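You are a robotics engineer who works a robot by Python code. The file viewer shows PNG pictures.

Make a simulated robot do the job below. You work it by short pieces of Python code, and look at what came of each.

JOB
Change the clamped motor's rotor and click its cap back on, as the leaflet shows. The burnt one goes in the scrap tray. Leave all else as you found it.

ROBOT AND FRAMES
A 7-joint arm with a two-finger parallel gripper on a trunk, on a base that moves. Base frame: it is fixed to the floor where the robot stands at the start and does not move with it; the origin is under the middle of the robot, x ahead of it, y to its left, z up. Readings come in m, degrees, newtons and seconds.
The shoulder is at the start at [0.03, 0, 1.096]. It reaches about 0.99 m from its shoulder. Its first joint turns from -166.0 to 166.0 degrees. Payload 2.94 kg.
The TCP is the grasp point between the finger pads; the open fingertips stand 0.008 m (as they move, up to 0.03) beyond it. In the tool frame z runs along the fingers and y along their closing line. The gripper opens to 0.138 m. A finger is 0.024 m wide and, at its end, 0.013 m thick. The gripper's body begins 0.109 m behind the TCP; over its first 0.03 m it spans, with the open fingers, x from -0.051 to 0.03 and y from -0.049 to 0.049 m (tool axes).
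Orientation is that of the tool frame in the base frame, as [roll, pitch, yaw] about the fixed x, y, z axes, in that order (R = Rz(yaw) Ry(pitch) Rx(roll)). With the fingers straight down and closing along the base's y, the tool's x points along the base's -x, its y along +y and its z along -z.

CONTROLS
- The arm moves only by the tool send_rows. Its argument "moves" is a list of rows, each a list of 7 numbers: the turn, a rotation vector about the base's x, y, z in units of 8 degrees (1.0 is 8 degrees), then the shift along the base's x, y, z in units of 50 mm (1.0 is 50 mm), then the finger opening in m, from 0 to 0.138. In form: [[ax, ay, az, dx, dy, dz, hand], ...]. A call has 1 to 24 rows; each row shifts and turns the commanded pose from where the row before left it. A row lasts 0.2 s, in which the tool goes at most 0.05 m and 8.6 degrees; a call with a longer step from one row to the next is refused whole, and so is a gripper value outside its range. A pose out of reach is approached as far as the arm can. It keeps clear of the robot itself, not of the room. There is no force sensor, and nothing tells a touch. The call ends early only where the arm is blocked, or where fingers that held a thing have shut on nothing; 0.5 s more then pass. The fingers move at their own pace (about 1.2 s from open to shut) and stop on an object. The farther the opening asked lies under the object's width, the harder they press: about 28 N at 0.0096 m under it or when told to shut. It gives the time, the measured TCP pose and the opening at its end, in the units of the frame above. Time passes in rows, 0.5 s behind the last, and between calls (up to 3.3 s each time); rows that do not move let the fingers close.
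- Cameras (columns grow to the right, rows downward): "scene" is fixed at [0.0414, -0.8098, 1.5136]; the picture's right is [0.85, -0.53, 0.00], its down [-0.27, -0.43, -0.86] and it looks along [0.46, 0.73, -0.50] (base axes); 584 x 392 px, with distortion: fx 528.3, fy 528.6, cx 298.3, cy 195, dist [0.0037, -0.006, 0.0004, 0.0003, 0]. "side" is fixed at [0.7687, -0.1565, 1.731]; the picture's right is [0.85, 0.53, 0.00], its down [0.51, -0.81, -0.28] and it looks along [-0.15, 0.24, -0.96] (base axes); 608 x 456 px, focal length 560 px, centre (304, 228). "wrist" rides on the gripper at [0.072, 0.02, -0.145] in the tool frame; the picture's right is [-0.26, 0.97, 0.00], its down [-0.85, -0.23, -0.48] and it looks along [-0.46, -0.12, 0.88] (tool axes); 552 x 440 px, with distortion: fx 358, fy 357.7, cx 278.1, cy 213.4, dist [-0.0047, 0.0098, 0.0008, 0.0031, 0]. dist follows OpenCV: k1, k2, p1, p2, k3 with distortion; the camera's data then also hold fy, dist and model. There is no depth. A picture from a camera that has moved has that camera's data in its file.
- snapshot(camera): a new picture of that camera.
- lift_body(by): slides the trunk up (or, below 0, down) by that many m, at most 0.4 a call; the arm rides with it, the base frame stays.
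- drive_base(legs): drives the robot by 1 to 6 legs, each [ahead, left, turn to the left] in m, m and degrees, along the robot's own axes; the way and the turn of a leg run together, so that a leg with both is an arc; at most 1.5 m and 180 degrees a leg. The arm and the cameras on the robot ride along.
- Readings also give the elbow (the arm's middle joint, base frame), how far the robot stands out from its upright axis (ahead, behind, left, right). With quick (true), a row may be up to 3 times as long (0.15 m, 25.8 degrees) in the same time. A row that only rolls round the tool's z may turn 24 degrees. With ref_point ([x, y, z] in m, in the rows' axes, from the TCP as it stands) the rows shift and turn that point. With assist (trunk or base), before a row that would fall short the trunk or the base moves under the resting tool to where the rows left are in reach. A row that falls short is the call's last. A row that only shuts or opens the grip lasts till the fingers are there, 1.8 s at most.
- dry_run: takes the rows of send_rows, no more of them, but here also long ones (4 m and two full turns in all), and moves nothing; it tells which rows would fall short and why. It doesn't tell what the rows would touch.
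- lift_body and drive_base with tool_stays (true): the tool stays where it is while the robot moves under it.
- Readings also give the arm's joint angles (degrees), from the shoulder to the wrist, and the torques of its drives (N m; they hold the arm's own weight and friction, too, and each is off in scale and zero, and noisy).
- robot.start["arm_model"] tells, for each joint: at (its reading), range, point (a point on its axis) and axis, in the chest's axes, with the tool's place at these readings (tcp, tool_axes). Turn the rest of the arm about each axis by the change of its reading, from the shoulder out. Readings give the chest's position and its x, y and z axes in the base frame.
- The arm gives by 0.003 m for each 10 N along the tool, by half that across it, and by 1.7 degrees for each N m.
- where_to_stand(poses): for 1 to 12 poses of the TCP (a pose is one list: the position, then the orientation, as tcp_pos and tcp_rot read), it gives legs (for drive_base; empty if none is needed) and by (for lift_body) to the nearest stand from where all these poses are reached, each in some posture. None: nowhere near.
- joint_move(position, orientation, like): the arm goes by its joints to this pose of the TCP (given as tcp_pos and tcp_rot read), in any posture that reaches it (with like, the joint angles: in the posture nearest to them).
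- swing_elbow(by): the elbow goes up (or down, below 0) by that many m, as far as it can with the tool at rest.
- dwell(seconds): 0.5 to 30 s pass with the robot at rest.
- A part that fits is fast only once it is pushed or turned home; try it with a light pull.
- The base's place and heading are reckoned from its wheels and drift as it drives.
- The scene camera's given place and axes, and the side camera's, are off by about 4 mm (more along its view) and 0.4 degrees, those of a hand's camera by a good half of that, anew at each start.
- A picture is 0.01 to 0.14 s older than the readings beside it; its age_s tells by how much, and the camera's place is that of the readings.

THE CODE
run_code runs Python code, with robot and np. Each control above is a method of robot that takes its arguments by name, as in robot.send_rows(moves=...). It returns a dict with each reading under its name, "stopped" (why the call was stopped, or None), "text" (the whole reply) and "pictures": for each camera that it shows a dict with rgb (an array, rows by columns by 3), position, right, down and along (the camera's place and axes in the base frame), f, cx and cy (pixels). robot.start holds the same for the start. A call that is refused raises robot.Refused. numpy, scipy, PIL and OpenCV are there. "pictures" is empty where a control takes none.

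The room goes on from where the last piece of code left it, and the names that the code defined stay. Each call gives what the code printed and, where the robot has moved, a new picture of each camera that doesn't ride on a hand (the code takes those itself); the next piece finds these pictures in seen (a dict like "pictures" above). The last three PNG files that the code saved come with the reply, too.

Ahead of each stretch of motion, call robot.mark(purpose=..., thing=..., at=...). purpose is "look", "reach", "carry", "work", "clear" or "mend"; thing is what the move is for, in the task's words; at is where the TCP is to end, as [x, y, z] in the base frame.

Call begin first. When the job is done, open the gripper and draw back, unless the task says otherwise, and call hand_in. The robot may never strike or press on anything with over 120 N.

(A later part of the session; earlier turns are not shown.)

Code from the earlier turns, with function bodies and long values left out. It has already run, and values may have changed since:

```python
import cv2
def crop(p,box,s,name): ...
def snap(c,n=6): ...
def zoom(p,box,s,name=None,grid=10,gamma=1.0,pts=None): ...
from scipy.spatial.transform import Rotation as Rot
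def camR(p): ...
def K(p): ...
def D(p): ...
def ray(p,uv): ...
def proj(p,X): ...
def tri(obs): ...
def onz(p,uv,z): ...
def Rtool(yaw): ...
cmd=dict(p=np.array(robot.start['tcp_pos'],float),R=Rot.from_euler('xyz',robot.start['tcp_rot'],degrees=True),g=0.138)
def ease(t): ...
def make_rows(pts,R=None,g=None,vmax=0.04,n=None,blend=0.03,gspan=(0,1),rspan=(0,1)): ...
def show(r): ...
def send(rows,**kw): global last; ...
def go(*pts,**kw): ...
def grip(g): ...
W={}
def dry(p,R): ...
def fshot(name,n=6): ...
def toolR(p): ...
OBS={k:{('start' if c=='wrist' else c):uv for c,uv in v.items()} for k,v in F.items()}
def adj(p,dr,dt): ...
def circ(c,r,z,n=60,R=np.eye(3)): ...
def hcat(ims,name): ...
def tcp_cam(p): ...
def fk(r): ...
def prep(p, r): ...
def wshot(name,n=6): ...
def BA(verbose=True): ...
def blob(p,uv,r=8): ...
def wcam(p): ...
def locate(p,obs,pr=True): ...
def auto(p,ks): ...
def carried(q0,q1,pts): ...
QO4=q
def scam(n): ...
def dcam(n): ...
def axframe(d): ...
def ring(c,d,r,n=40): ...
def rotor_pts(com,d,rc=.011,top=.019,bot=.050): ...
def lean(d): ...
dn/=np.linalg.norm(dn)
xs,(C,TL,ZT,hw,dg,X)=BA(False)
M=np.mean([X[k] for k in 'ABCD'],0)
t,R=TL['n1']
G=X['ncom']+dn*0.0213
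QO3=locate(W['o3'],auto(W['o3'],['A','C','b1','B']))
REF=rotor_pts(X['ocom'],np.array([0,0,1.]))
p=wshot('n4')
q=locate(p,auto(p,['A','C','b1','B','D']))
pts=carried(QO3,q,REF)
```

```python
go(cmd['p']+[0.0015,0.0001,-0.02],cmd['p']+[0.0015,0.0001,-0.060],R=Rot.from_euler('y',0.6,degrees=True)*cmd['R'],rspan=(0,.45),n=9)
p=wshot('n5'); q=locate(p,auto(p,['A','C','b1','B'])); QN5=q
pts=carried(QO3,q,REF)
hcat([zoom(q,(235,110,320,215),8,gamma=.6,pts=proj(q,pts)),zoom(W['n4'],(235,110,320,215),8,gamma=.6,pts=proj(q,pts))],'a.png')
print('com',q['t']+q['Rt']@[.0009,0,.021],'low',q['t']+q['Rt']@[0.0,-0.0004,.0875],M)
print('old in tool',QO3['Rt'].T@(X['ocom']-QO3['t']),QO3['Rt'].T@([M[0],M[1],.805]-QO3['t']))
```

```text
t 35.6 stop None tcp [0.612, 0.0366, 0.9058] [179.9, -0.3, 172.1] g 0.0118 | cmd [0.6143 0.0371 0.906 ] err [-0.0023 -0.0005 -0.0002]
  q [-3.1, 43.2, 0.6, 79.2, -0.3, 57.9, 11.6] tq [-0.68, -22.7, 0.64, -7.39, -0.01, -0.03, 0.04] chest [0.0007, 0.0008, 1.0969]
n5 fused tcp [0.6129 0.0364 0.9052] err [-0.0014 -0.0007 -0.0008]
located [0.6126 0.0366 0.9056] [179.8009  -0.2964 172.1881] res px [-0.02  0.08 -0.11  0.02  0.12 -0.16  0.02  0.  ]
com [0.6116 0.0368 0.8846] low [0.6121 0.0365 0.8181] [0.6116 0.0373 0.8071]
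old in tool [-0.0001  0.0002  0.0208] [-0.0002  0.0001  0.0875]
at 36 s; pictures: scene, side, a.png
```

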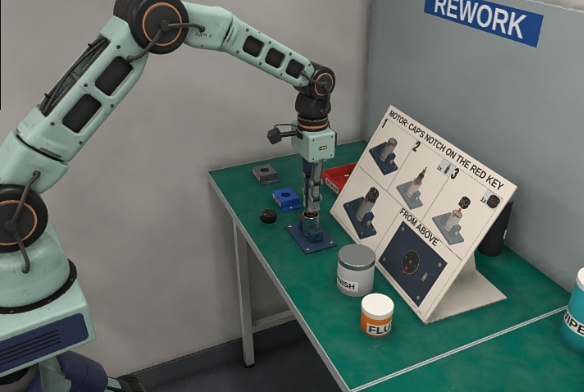

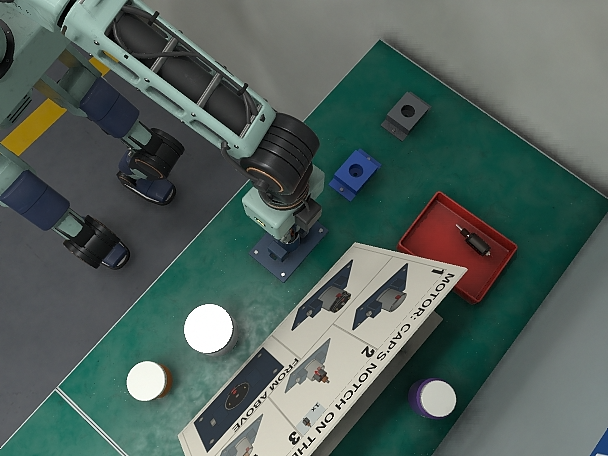

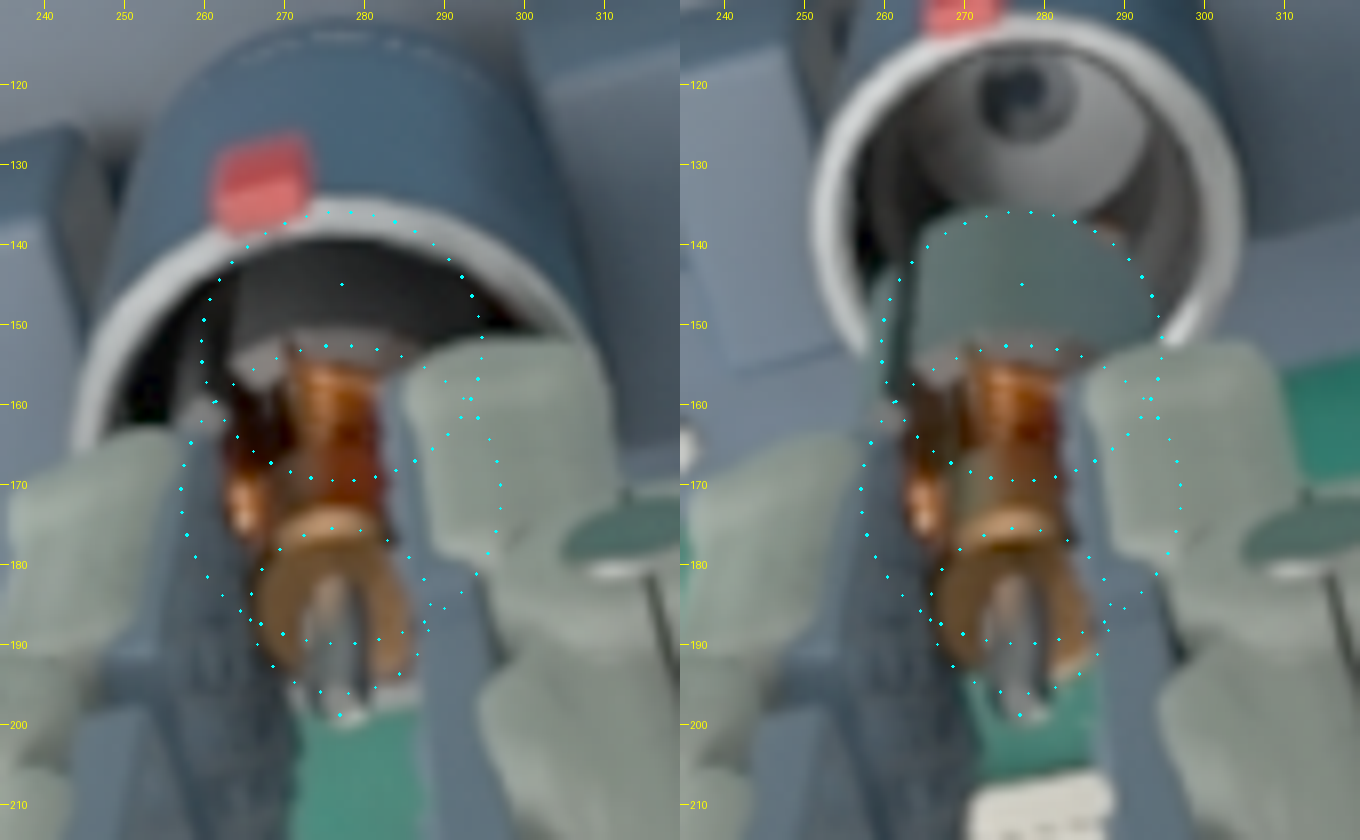

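```python
go(cmd['p']+[-0.0002,0.0006,-0.004],cmd['p']+[-0.0002,0.0006,-0.014],n=5)
p=wshot('n6'); q=locate(p,auto(p,['A','C','b1','B'])); QN6=q
hcat([zoom(q,(235,110,320,215),8,gamma=.6,pts=proj(q,REF)),zoom(W['o3'],(235,110,320,215),8,gamma=.6,pts=proj(QO3,REF))],'a.png')
print('com',q['t']+q['Rt']@[.0009,0,.021],'low',q['t']+q['Rt']@[0.0,-0.0004,.0875],X['ocom'])
```

```text
t 36.8 stop None tcp [0.612, 0.037, 0.8938] [180.0, -0.2, 172.2] g 0.0118 | cmd [0.6141 0.0377 0.892 ] err [-0.0021 -0.0007  0.0018]
  q [-3.2, 44.2, 0.6, 79.4, -0.3, 56.6, 11.7] tq [-0.5, -19.83, 1.14, -6.56, 0.11, -0.21, 0.06] chest [0.0002, 0.0008, 1.097]
n6 fused tcp [0.6136 0.0374 0.8938] err [-0.0005 -0.0003  0.0018]
located [0.6129 0.038  0.8933] [179.9016  -0.2056 172.2093] res px [-0.05 -0.03  0.05 -0.13 -0.15  0.02  0.25 -0.03]
com [0.6119 0.0381 0.8723] low [0.6125 0.0378 0.8058] [0.6113 0.0372 0.8717]
at 37 s; pictures: scene, side, a.png
```

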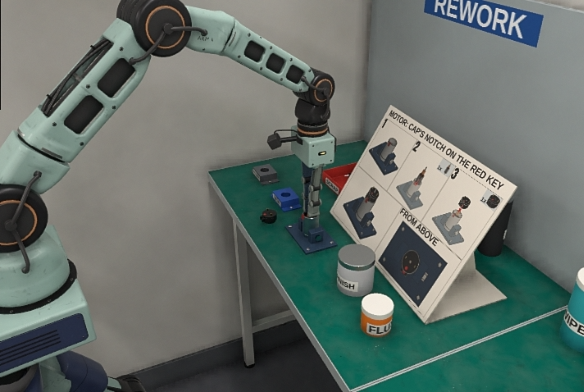

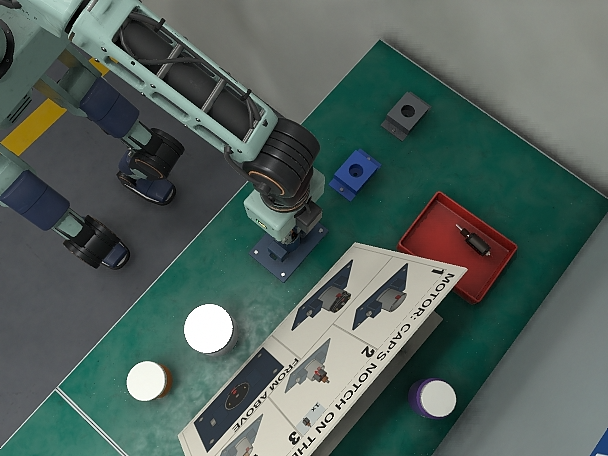

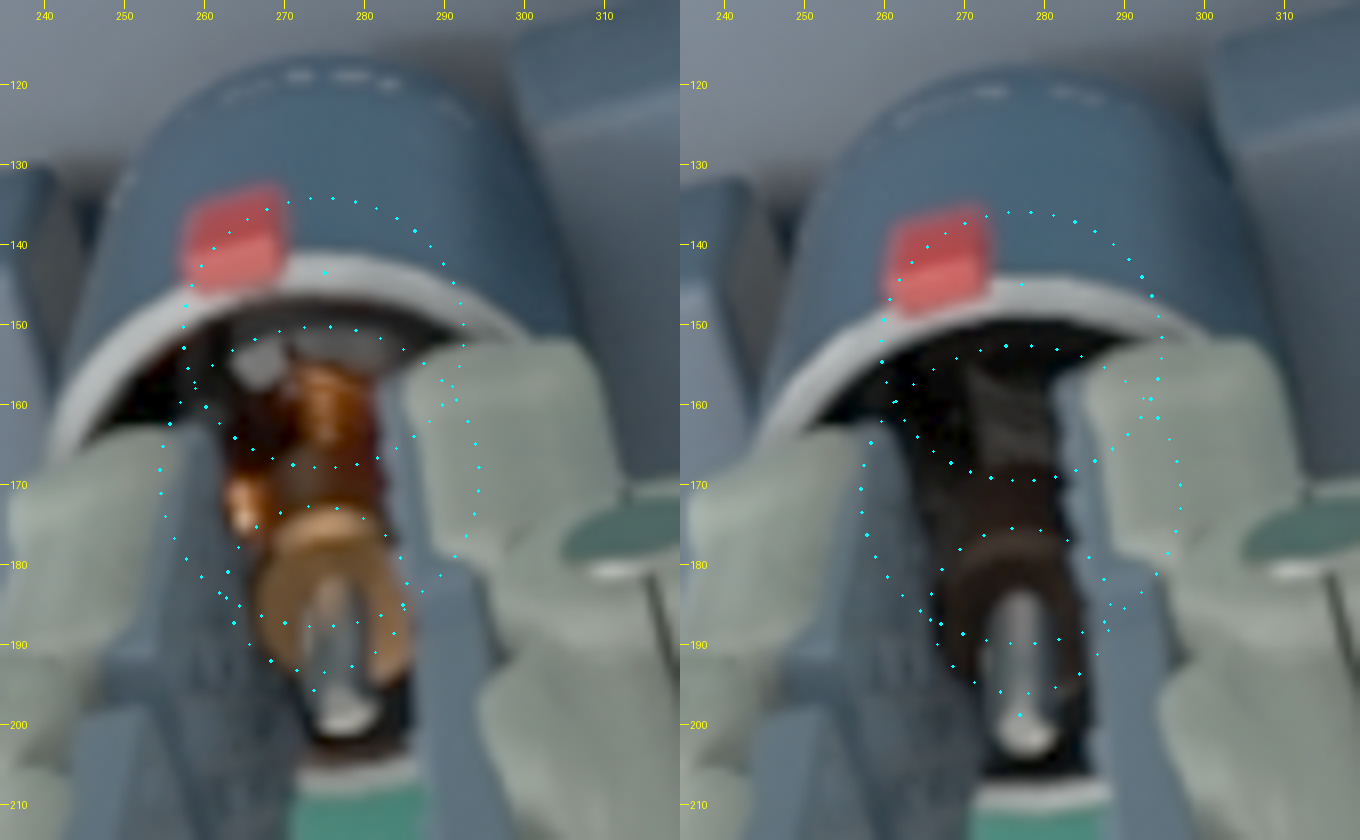

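```python
robot.mark(purpose='work',thing="new rotor",at=[0.6123,0.0372,0.8925])
go(cmd['p']+[-0.0006,-0.0009,-0.002],n=3)
p=wshot('n7'); q=locate(p,auto(p,['A','C','b1','B'])); QN7=q
hcat([zoom(q,(235,110,320,215),8,gamma=.6,pts=proj(q,REF)),zoom(W['n6'],(235,110,320,215),8,gamma=.6,pts=proj(QN6,REF))],'a.png')
print('com',q['t']+q['Rt']@[.0009,0,.021],'low',q['t']+q['Rt']@[0.0,-0.0004,.0875],X['ocom'])
```

```text
t 37.8 stop None tcp [0.6119, 0.0366, 0.8937] [180.0, -0.4, 172.2] g 0.0118 | cmd [0.6135 0.0368 0.89  ] err [-0.0016 -0.0002  0.0037]
  q [-3.2, 44.4, 0.6, 79.2, -0.3, 56.9, 11.6] tq [-0.06, -16.44, 0.8, -4.35, -0.15, 0.06, -0.01] chest [-0.0013, -0.0005, 1.0964]
n7 fused tcp [0.6124 0.0365 0.8933] err [-0.0011 -0.0003  0.0033]
located [0.6128 0.0376 0.8933] [179.8407  -0.3482 172.2019] res px [-0.26 -0.09  0.17 -0.05  0.03  0.1   0.22  0.07]
com [0.6118 0.0378 0.8723] low [0.6123 0.0376 0.8058] [0.6113 0.0372 0.8717]
at 38 s; pictures: scene, side, a.png
```

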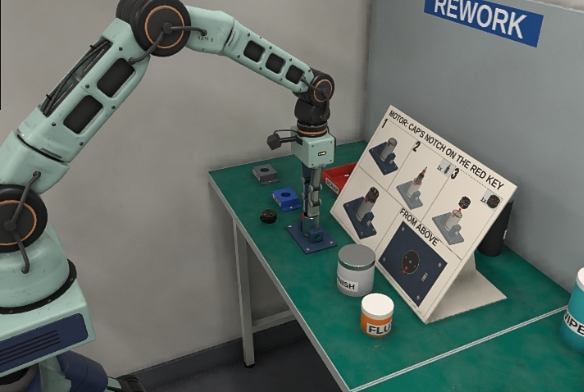

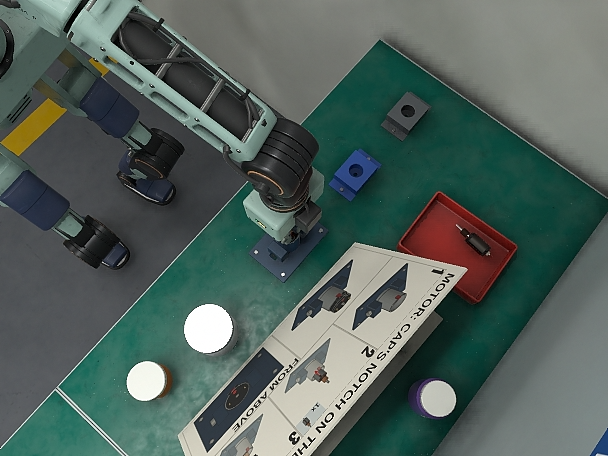

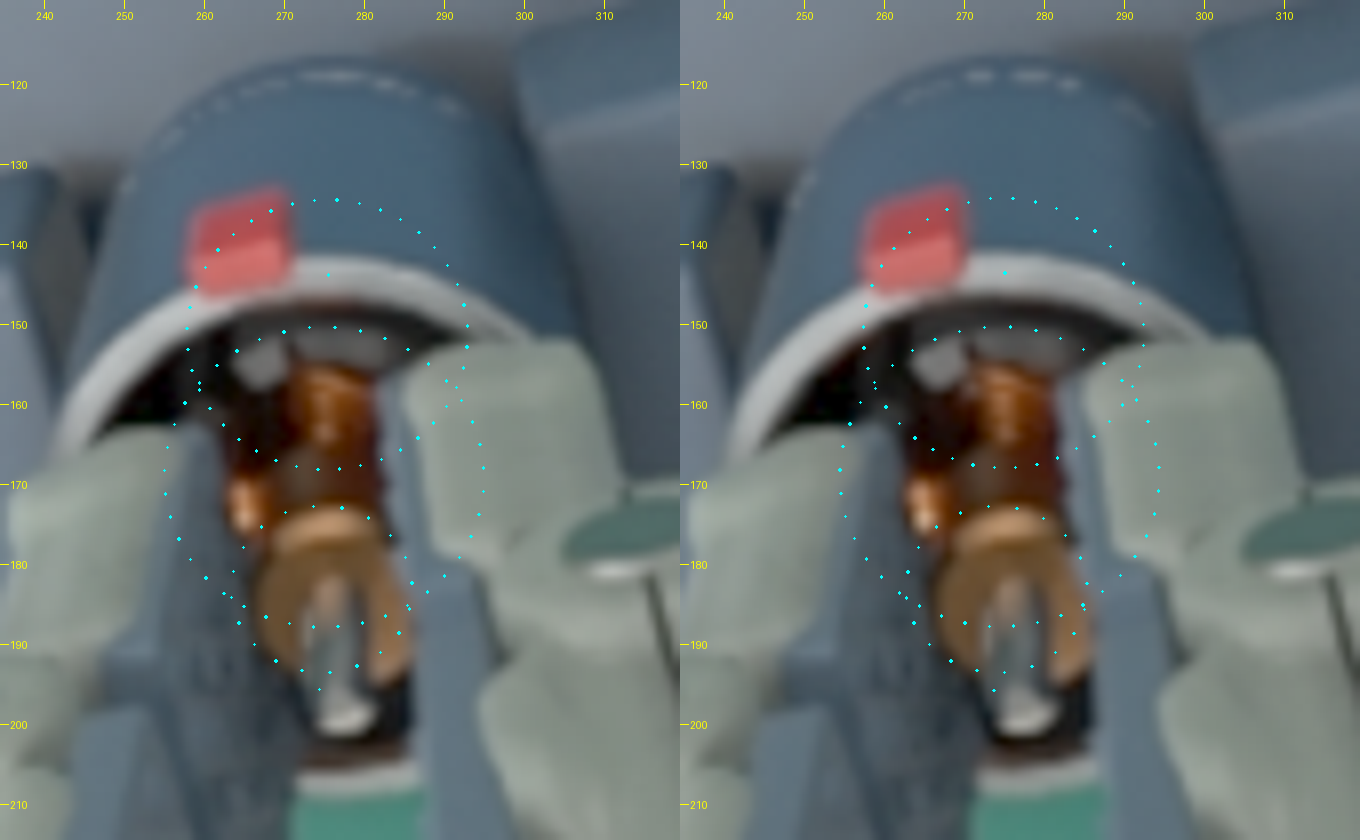

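```python
robot.mark(purpose='clear',thing="new rotor",at=[0.612,0.037,0.93])
send([[0,0,0,-0.0001/.05,0,0.0016/.05,0.0],[0,0,0,-0.0001/.05,0,0.0016/.05,0.0],[0,0,0,0,0,0,0.024]])
p=wshot('n8'); q=locate(p,auto(p,['A','C','b1'])); QN8=q
QO2=locate(W['o2'],auto(W['o2'],['A','C','b1']))
hcat([zoom(q,(235,110,320,215),8,gamma=.6,pts=proj(q,REF[:21])),zoom(W['o2'],(235,110,320,215),8,gamma=.6,pts=proj(QO2,REF[:21]))],'a.png')
```

```text
t 38.7 stop None tcp [0.6107, 0.0367, 0.8927] [179.9, -0.2, 172.2] g 0.0235 | cmd [0.6133 0.0368 0.8932] err [-0.0026 -0.0001 -0.0005]
  q [-3.2, 43.8, 0.6, 80.1, -0.3, 56.3, 11.6] tq [-0.07, -19.96, 0.13, -6.57, -0.28, 0.28, 0.06] chest [-0.0008, -0.0004, 1.0962]
n8 fused tcp [0.6106 0.037  0.8931] err [-0.0027  0.0002 -0.0001]
located [0.611  0.0375 0.8935] [179.7954  -0.2079 172.2734] res px [ 0.    0.15 -0.02  0.05  0.13 -0.13]
located [0.6107 0.0367 0.8947] [179.7899   0.1158 172.0262] res px [ 0.13  0.05 -0.09 -0.03  0.07  0.05]
at 39 s; pictures: scene, side, a.png
```

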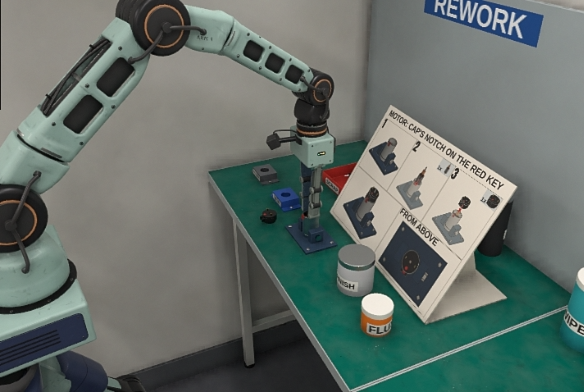

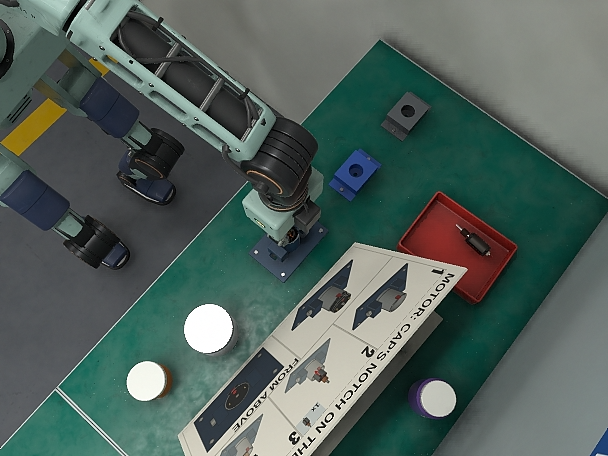

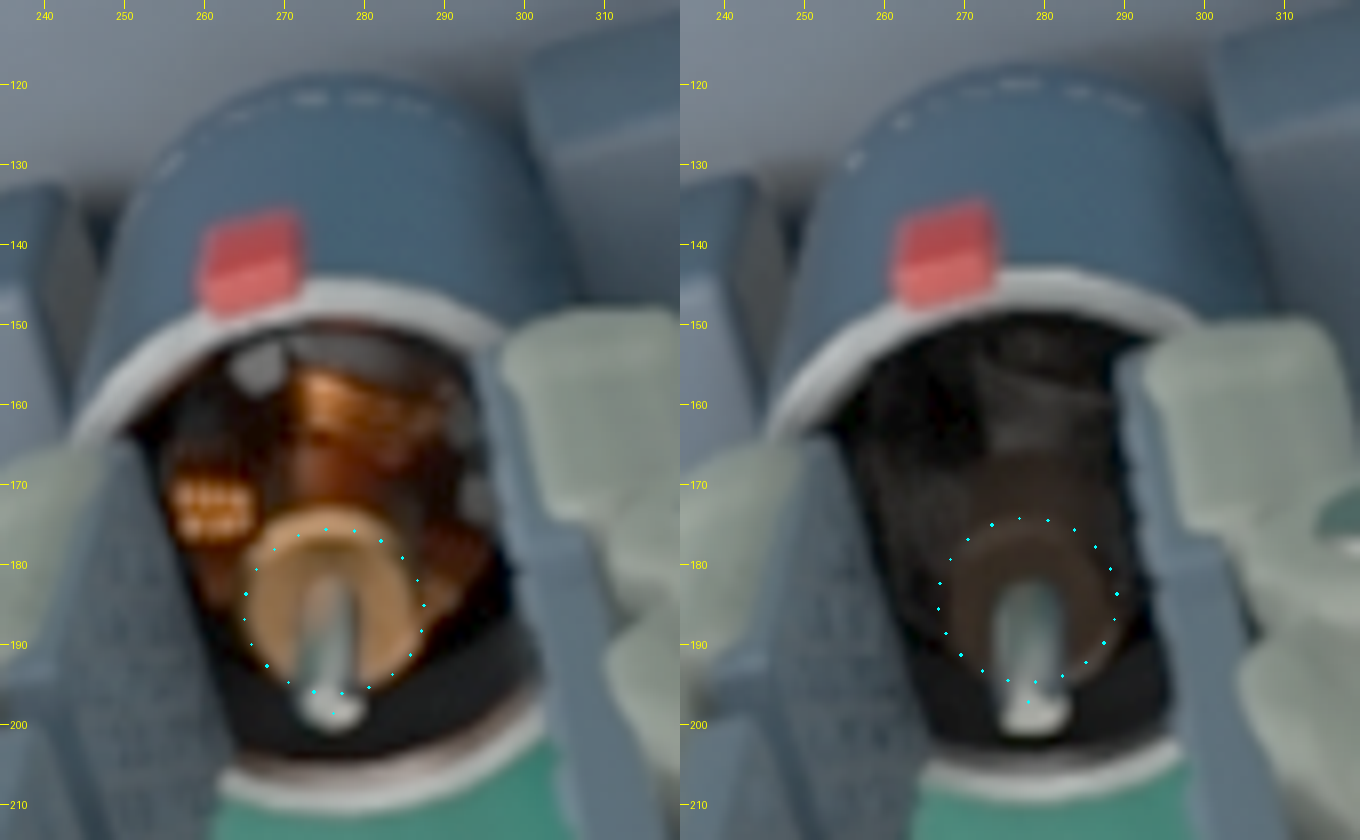

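```python
robot.mark(purpose='reach',thing="motor's cap",at=[0.565,0.1505,0.8385])
go(cmd['p']+[0,0,0.06],[0.5664,0.150,0.945],[0.5664,0.150,0.8392],R=Rtool(-7.8),n=15,blend=0.04,g=0.05,gspan=(0.25,0.6),rspan=(.25,.7))
p=wshot('k1'); fshot('k1')
def reloc(p,ref,q0,ks):
    # features are tracked from a located reference picture by template matching
    o={}
    g0=cv2.cvtColor(W[ref]['rgb'],cv2.COLOR_RGB2GRAY).astype(np.float32); g1=cv2.cvtColor(p['rgb'],cv2.COLOR_RGB2GRAY).astype(np.float32)
    for k in ks:
        u0=proj(q0,X[k])[0]; u1=proj(wcam(p),X[k])[0]
        T=cv2.getRectSubPix(g0,(17,17),tuple(map(float,u0)))
        best=max(((np.corrcoef(T.ravel(),cv2.getRectSubPix(g1,(17,17),(float(u1[0]+a),float(u1[1]+b))).ravel())[0,1],a,b) for a in np.arange(-5,5.01,.2) for b in np.arange(-5,5.01,.2)))
        o[k]=(u1[0]+best[1],u1[1]+best[2]); print(k,np.round(best,2))
    return locate(p,o)
q=reloc(p,'c2',C['c2'],['C','B','pC','bc3','b2','key']); QK1=q; print(TL['c2'][0])
hcat([zoom(q,(60,320,140,435),8,gamma=.6,pts=proj(q,REF[:21])),zoom(W['c2'],(60,320,140,435),8,gamma=.6,pts=proj(C['c2'],REF[:21]))],'a.png')
hcat([zoom(q,(220,120,340,240),5,gamma=.6),zoom(W['c3'],(220,120,340,240),5,gamma=.6)],'b.png')
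hcat([zoom(scam('k1'),(298,198,323,225),14,gamma=.6,pts=proj(C['scene'],X['mtip'])),zoom(scam('c2'),(298,198,323,225),14,gamma=.6,pts=proj(C['scene'],X['mtip'])),zoom(dcam('k1'),(272,217,302,247),12,gamma=.6,pts=proj(C['side'],X['mtip'])),zoom(dcam('c2'),(272,217,302,247),12,gamma=.6,pts=proj(C['side'],X['mtip']))],'c.png')
```

```text
t 42.2 stop None tcp [0.5649, 0.151, 0.8375] [179.7, -0.2, 172.0] g 0.0498 | cmd [0.5664 0.15   0.8392] err [-0.0015  0.001  -0.0017]
  q [-13.8, 45.1, 2.7, 88.5, -2.3, 46.5, 25.2] tq [-0.63, -21.76, 0.68, -6.14, -0.01, -0.06, 0.07] chest [-0.0002, 0.0001, 1.0966]
k1 fused tcp [0.5646 0.1516 0.8379] err [-0.0018  0.0016 -0.0013]
C [ 1.   0.8 -1. ]
B [ 0.99  0.2  -1.2 ]
pC [ 1.   0.8 -0.8]
bc3 [ 0.99  0.2  -1.4 ]
b2 [ 0.7 -0.4 -1.4]
key [ 0.95  1.   -1.6 ]
located [0.5648 0.1514 0.8386] [179.6423  -0.1431 172.0017] res px [-0.03  0.03  0.18  0.07  0.   -0.13 -0.33 -0.03  0.24  0.1  -0.07  0.04]
[0.5646 0.1508 0.8385]
at 42 s; pictures: scene, side, a.png, b.png, c.png
```

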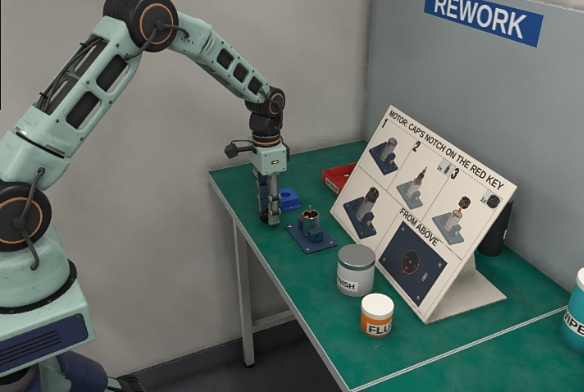

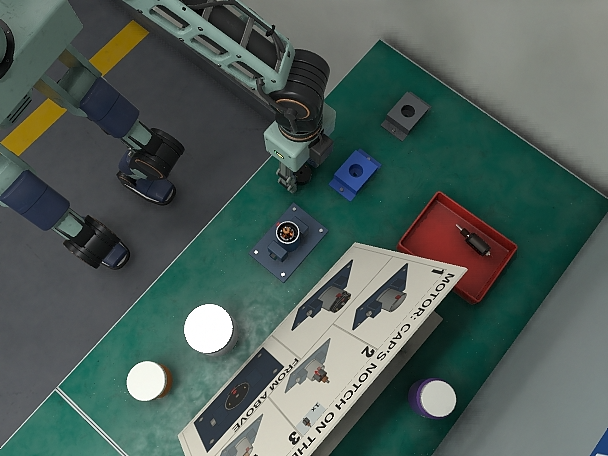

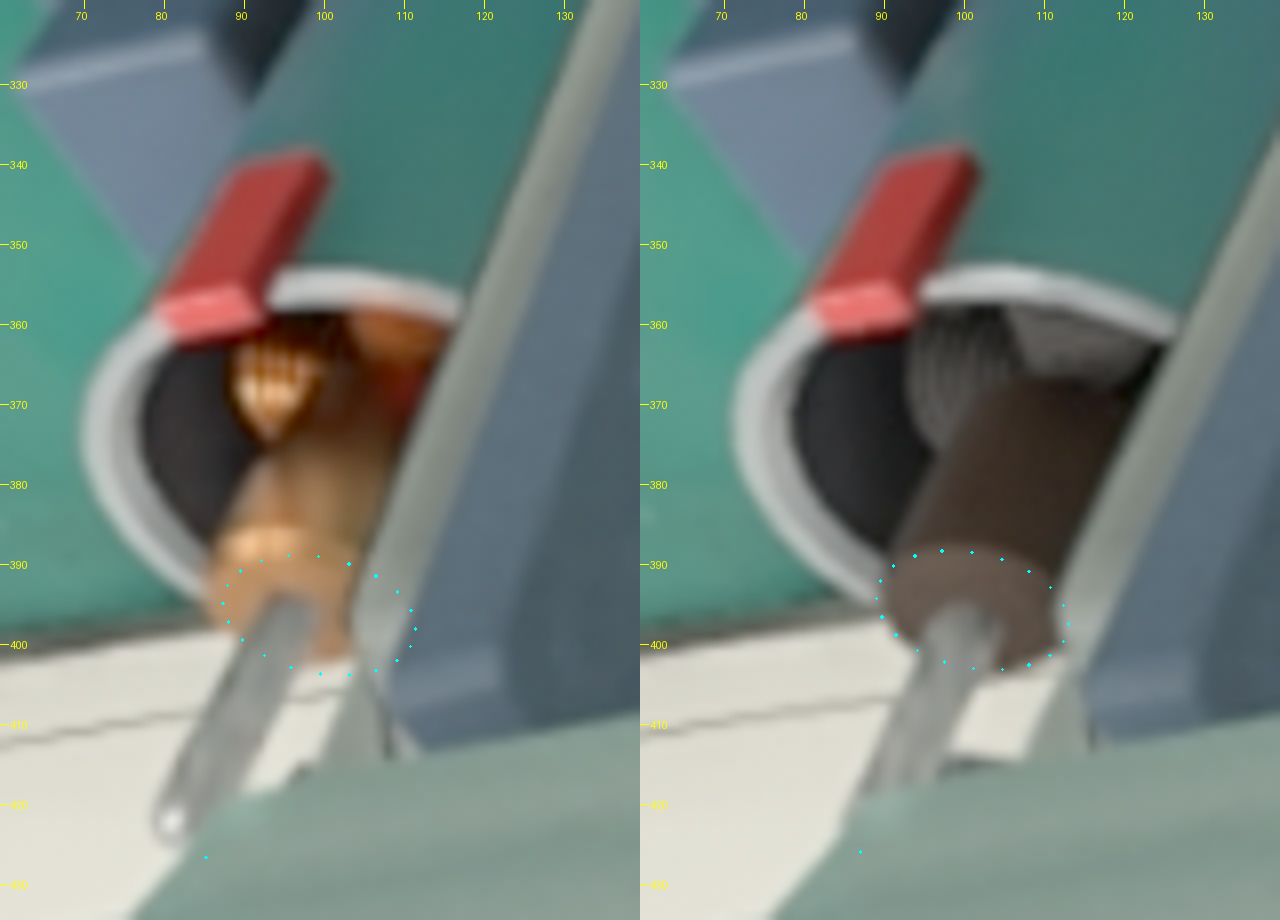

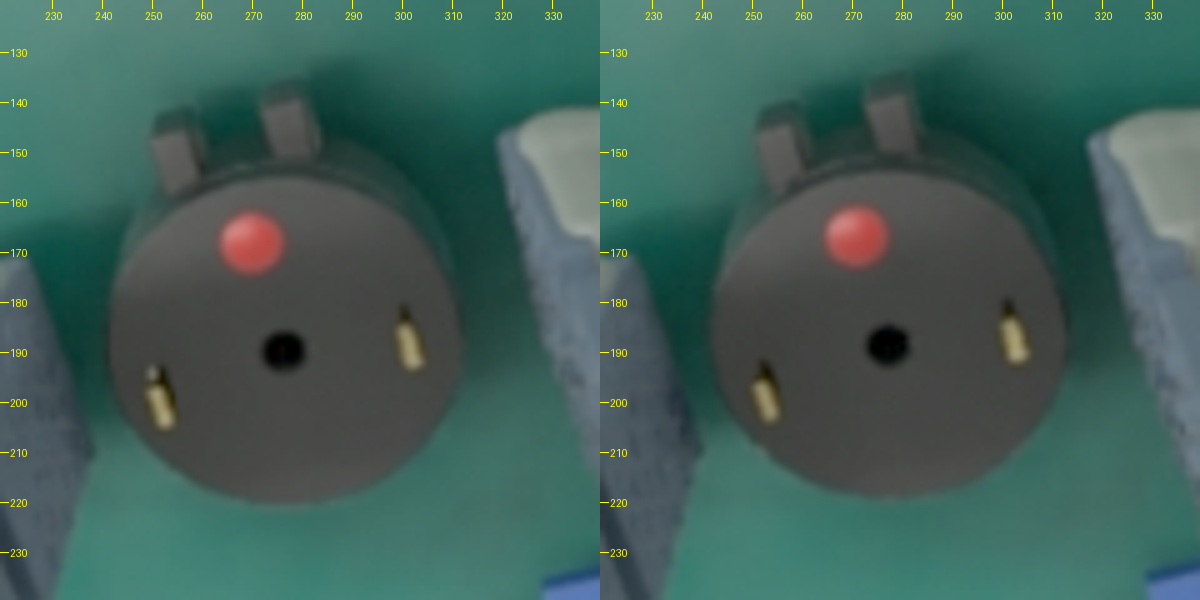

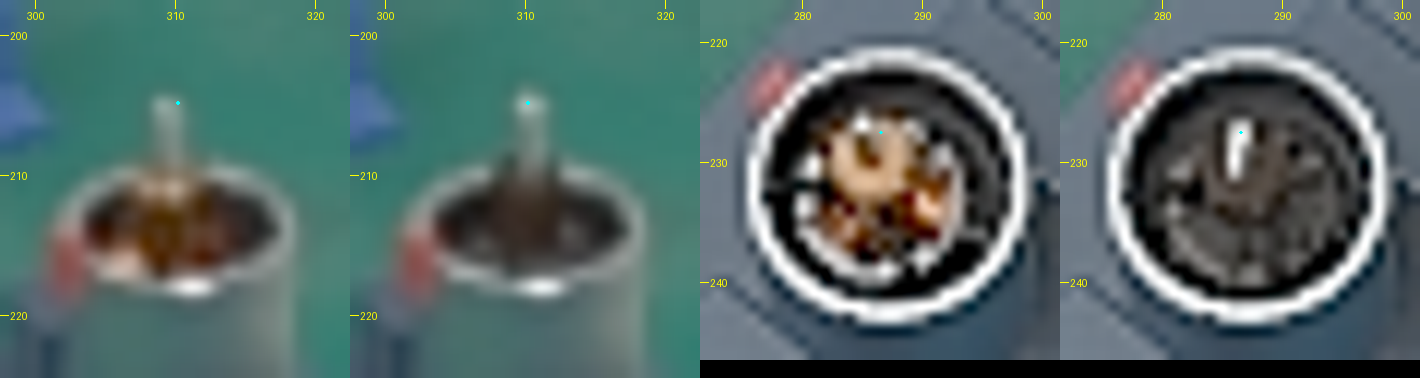

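```python
TIP,e=tri([(q,(82.3,421.3)),(C['side'],(285.0,226.8)),(C['scene'],(309.4,204.9))]); print(TIP,e,TIP-X['mtip'],onz(q,(82.3,421.3),X['mtip'][2])-X['mtip'])
print('com',onz(q,(96.3,394.6),X['ocom'][2])-X['ocom'])
grip(0.024)
p=wshot('k2')
hcat([zoom(p,(220,120,340,240),5,gamma=.6),zoom(W['c1'],(220,120,340,240),5,gamma=.6)],'b.png')
def capfeat(p):
    a=p['rgb'].astype(float); out=[]
    for (u,v),r,kind in [((270.5,167),10,'red'),((252.5,199.5),8,'y'),((302,187),8,'y')]:
        for it in range(3):
            Y,Xx=np.mgrid[int(v)-r:int(v)+r+1,int(u)-r:int(u)+r+1]; w=a[Y,Xx]
            m=(w[...,0]-w[...,1]) if kind=='red' else (w[...,0]-w[...,2])
            m=np.clip((m/m.max()-.25)/.25,0,1); u=(m*Xx).sum()/m.sum(); v=(m*Y).sum()/m.sum()
        out.append((u,v))
    return np.array(out)
for s in ['g1','c1','c2','k1','k2']: print(s,capfeat(W[s]).ravel())
```

```text
[0.6088 0.0373 0.8862] [array([-0.3,  1.9]), array([ 0.1, -0.1]), array([-0.2,  0.3])] [-0.0027 -0.     -0.0001] [-0.0039  0.0011  0.    ]
com [-0.0018 -0.0005  0.    ]
t 42.9 stop None tcp [0.5638, 0.1489, 0.8384] [179.7, -0.2, 172.0] g 0.0359 | cmd [0.5664 0.15   0.8392] err [-0.0026 -0.0011 -0.0008]
  q [-13.7, 45.0, 2.7, 88.8, -2.3, 46.4, 25.1] tq [-0.37, -21.62, 1.22, -6.81, 0.0, 0.02, 0.04] chest [-0.0003, 0.0001, 1.0966]
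k2 fused tcp [0.5643 0.1495 0.8376] err [-0.0021 -0.0005 -0.0016]
g1 [270.8347 166.8038 252.7442 199.6202 302.4259 187.4515]
c1 [270.7901 166.8025 252.8382 199.7343 302.4125 187.4747]
c2 [270.7928 166.7475 252.8813 199.8696 302.4159 187.5058]
k1 [269.805  168.0739 251.7206 200.7938 301.4255 188.8431]
k2 [271.3304 169.4572 253.3206 202.6143 302.8357 190.1078]
at 43 s; pictures: scene, side, b.png
```

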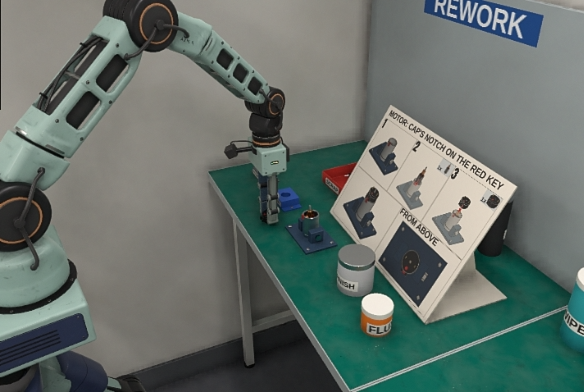

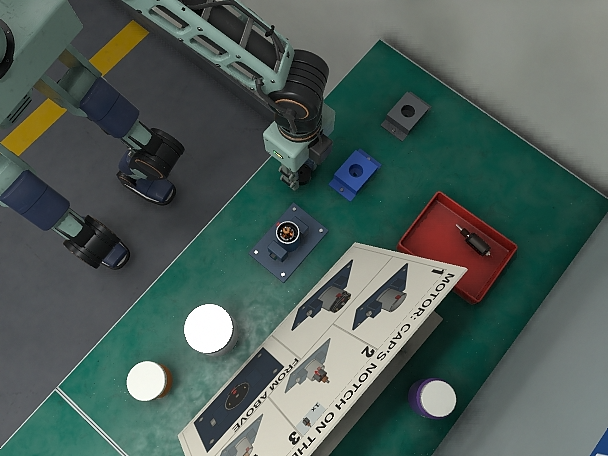

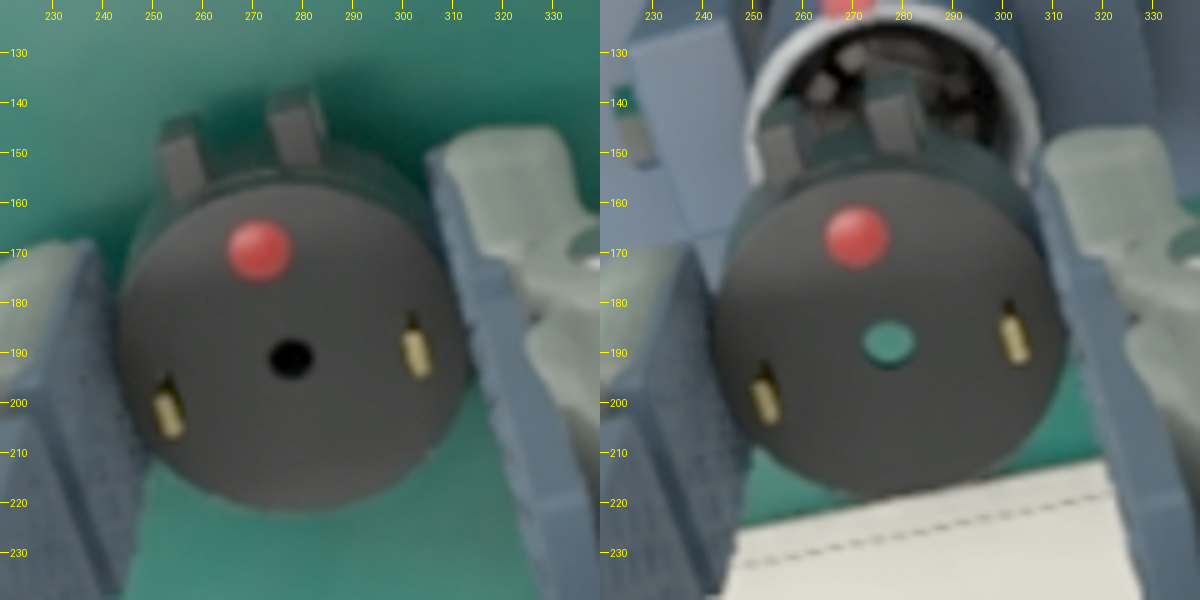

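```python
QK2=reloc(W['k2'],'c2',C['c2'],['C','B','pC','bc3','key'])
QG1=locate(W['g1'],auto(W['g1'],['A','C','b1']))
CT=0.8787
h0=QG1['Rt'].T@(np.array([M[0],M[1],CT])-QG1['t']); print('hole in tool before',h0)
dz=QK2['t'][2]-TL['c2'][0][2]
def intool(q,uv,zt):
    o,d=ray(q,uv); o=q['Rt'].T@(o-q['t']); d=q['Rt'].T@d; return o+d*(zt-o[2])/d[2]
f0=np.array([intool(QG1,uv,h0[2]-h) for uv,h in zip(capfeat(W['g1']),[.0005,.005,.005])])
f1=np.array([intool(QK2,uv,h0[2]+dz-h) for uv,h in zip(capfeat(W['k2']),[.0005,.005,.005])])
print(f1-f0); HOLE=h0+(f1-f0).mean(0); print('hole in tool now',HOLE)
Rc=Rtool(-7.8)
T=np.array([TIP[0],TIP[1],0])-Rc.apply(HOLE)*[1,1,0]; print(T)
robot.mark(purpose='carry',thing="motor's cap",at=[0.6095,0.0374,0.8975])
go(cmd['p']*[1,1,0]+[0,0,0.955],T+[0.0015,0,0.955],T+[0.0015,0,0.929],n=15,blend=0.04)
p=wshot('k3'); fshot('k3'); q=locate(p,auto(p,['A','C','b1','B'])); QK3=q
print(capfeat(p).ravel(),'hole',q['t']+q['Rt']@HOLE,TIP)
zoom(q,(210,90,350,240),7,'a.png',gamma=.6)
zoom(scam('k3'),(290,180,330,230),16,'b.png',gamma=.6)
```

```text
C [ 1.  -1.4  0.8]
B [ 1.  -1.6  0.4]
pC [ 0.99 -1.4   1.  ]
bc3 [ 1.  -2.   0.4]
key [ 0.92 -2.    0.8 ]
located [0.5643 0.1507 0.8376] [179.6505  -0.1364 172.0411] res px [-0.06 -0.04  0.11  0.14 -0.06 -0.21  0.    0.03  0.09  0.02]
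located [0.6108 0.037  0.8977] [179.7051   0.1111 172.0238] res px [-0.05 -0.05  0.12  0.04 -0.06  0.04]
hole in tool before [-0.0007  0.0003  0.019 ]
[[-0.001  -0.     -0.001 ]
 [-0.0012 -0.     -0.001 ]
 [-0.001  -0.0001 -0.001 ]]
hole in tool now [-0.0018  0.0003  0.0181]
[0.607  0.0373 0.    ]
t 46.3 stop None tcp [0.6069, 0.0367, 0.9275] [180.0, 0.1, 172.0] g 0.0359 | cmd [0.6085 0.0373 0.929 ] err [-0.0016 -0.0006 -0.0015]
  q [-2.6, 40.2, 1.6, 80.4, -1.1, 59.2, 12.3] tq [-0.26, -21.58, 0.95, -7.22, 0.06, -0.04, 0.06] chest [-0.0002, -0.0, 1.0966]
k3 fused tcp [0.6071 0.0366 0.9277] err [-0.0014 -0.0007 -0.0013]
located [0.6069 0.0369 0.9281] [179.8675   0.1441 172.0816] res px [ 0.09  0.16 -0.24  0.15  0.25  0.01 -0.05 -1.44]
[271.3331 169.5618 253.326  202.6608 302.87   190.0587] hole [0.6087 0.037  0.91  ] [0.6088 0.0373 0.8862]
at 46 s; pictures: scene, side, a.png, b.png
```

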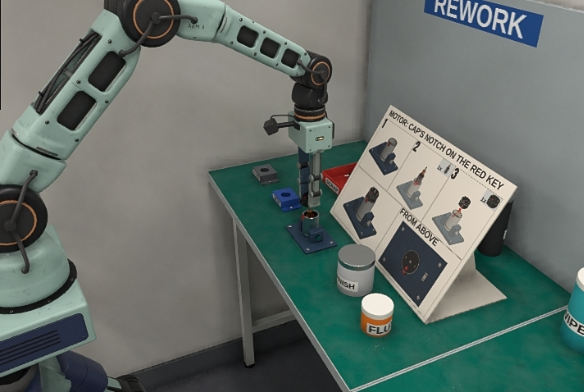

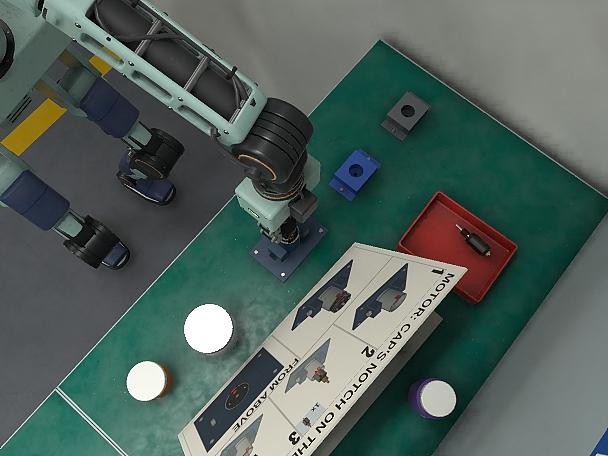

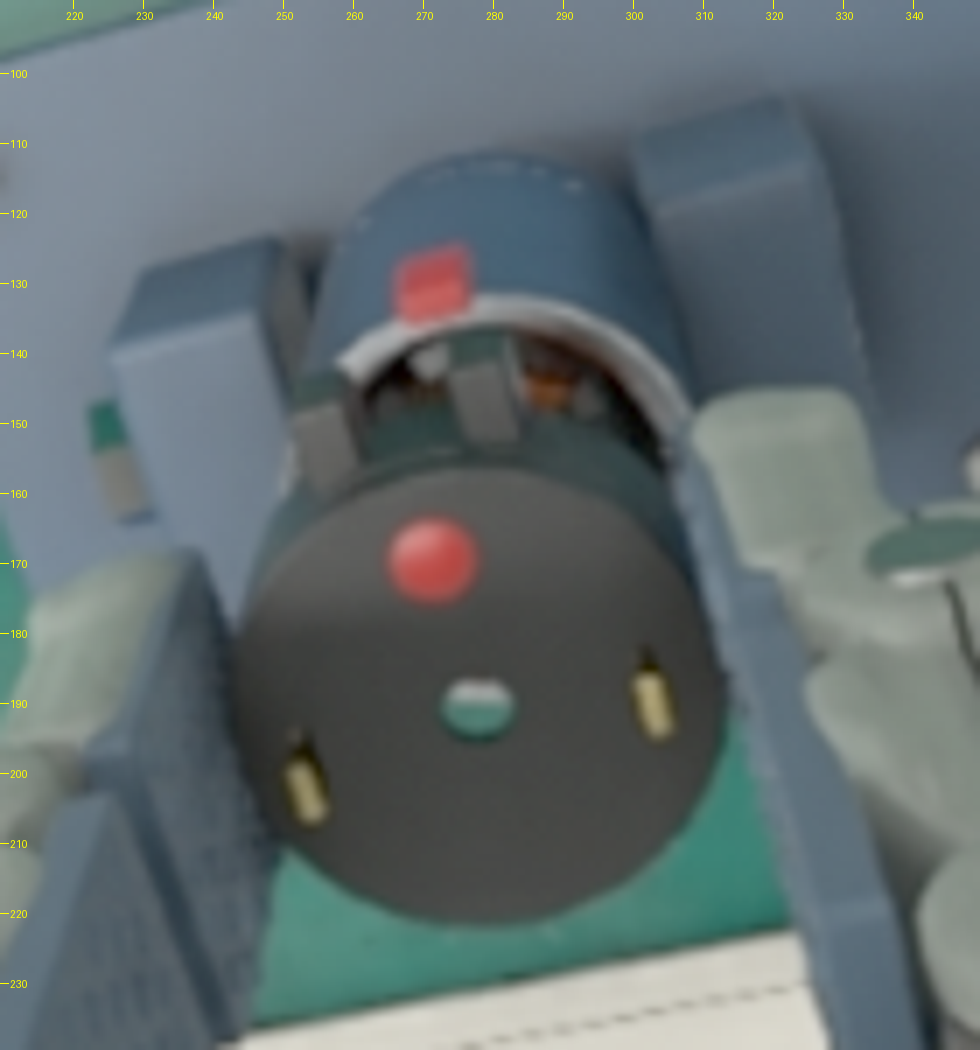

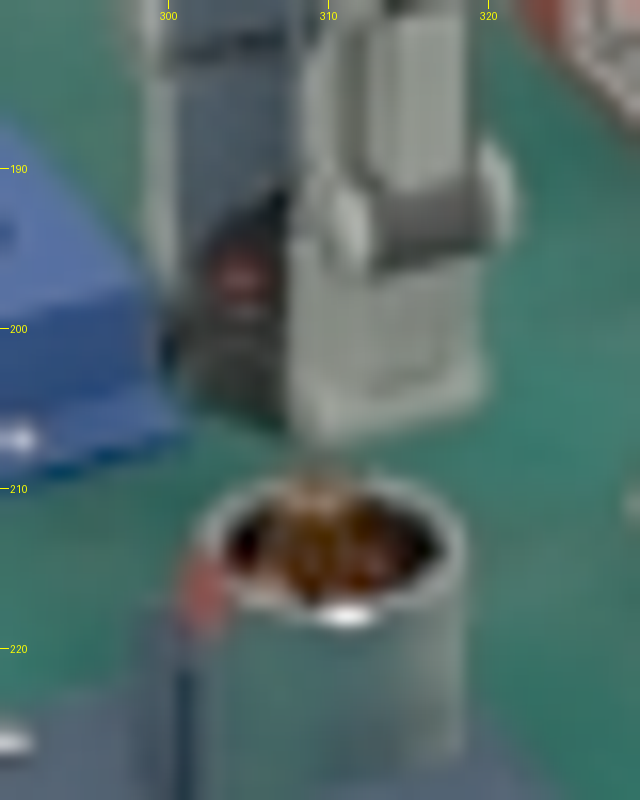

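```python
go(cmd['p']+[0.0004,0.0003,-0.025],n=6)
p=wshot('k4'); q=locate(p,auto(p,['A','C','b1'])); QK4=q
print(capfeat(p).ravel(),'hole',q['t']+q['Rt']@HOLE,TIP,M)
zoom(q,(220,110,340,235),8,'a.png',gamma=.6)
```

```text
t 47.7 stop None tcp [0.6075, 0.0378, 0.9017] [180.0, 0.1, 172.0] g 0.0359 | cmd [0.6089 0.0376 0.904 ] err [-0.0014  0.0002 -0.0023]
  q [-2.7, 42.4, 1.5, 81.1, -1.2, 56.4, 12.4] tq [-0.43, -21.9, 0.87, -7.18, 0.0, 0.0, 0.04] chest [-0.0002, 0.0001, 1.0966]
k4 fused tcp [0.6078 0.0375 0.9022] err [-0.0011 -0.0001 -0.0018]
located [0.6078 0.0378 0.9029] [179.8454   0.1553 172.0907] res px [ 0.04  0.17 -0.15 -0.02  0.17 -0.11]
[271.3308 169.5641 253.3083 202.6133 302.9038 190.054 ] hole [0.6097 0.0379 0.8849] [0.6088 0.0373 0.8862] [0.6116 0.0373 0.8071]
at 48 s; pictures: scene, side, a.png
```

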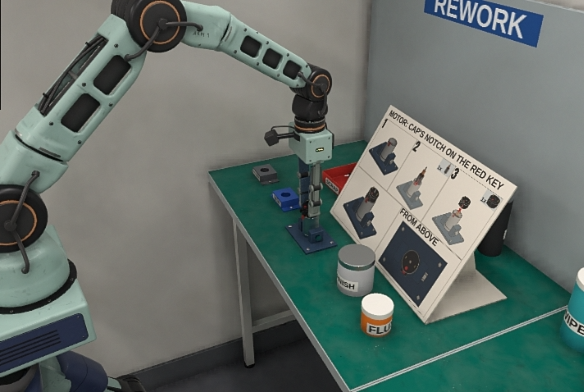

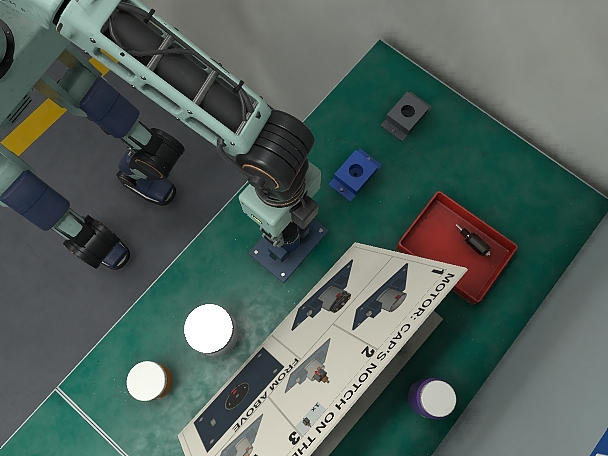

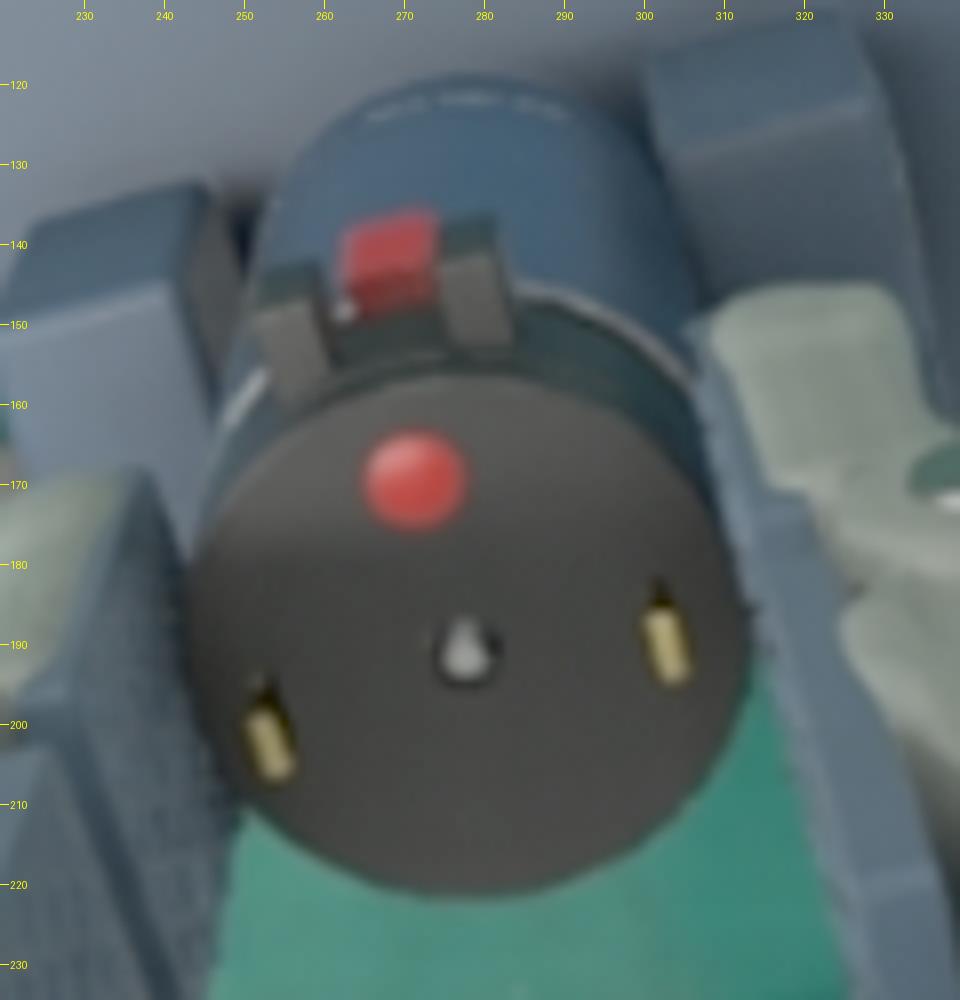

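```python
def rel(*steps,g=None):
    g=cmd['g'] if g is None else g
    return send([[0,0,0,*[float(v)/50 for v in s],g] for s in steps])
rel((1.1,-.3,-.3),(0.8,-.3,-.7),(0,0,-1.4),(0,0,-2),(0,0,-2))
def chk(name):
    p=wshot(name); q=locate(p,auto(p,['A','C','b1']))
    print(capfeat(p).ravel(),'hole',q['t']+q['Rt']@HOLE,'target',M[:2],CT)
    pts=np.vstack([circ(M,.0178,.8783),X['mtip'],X['dot']])
    hcat([zoom(q,(235,115,320,230),8,gamma=.6,pts=proj(q,pts)),zoom(QG1,(235,115,320,230),8,gamma=.6,pts=proj(QG1,pts))],'a.png')
    # cap features now, against where they were when the cap was seated
    Xf=f0@QG1['Rt'].T+QG1['t']; print('px from seated',(capfeat(p)-proj(q,Xf)).ravel())
    return q
q=chk('k5')
```

```text
t 48.9 stop None tcp [0.6089, 0.0374, 0.8966] [180.0, 0.2, 172.0] g 0.0359 | cmd [0.6108 0.037  0.8976] err [-0.0019  0.0004 -0.001 ]
  q [-2.6, 43.0, 1.5, 80.9, -1.2, 56.0, 12.4] tq [-0.06, -20.07, 0.88, -6.73, 0.03, -0.15, -0.01] chest [-0.0005, 0.0001, 1.0967]
k5 fused tcp [0.6089 0.0367 0.8973] err [-0.0019 -0.0003 -0.0003]
located [0.6096 0.0373 0.8979] [179.8349   0.2947 172.0722] res px [-0.03  0.06 -0.01  0.03  0.19  0.  ]
[271.3619 169.552  253.2955 202.5573 302.915  190.0714] hole [0.6114 0.0374 0.8799] target [0.6116 0.0373] 0.8787
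px from seated [0.0412 0.5053 0.0293 0.9184 0.1662 0.4197]
at 49 s; pictures: scene, side, a.png
```

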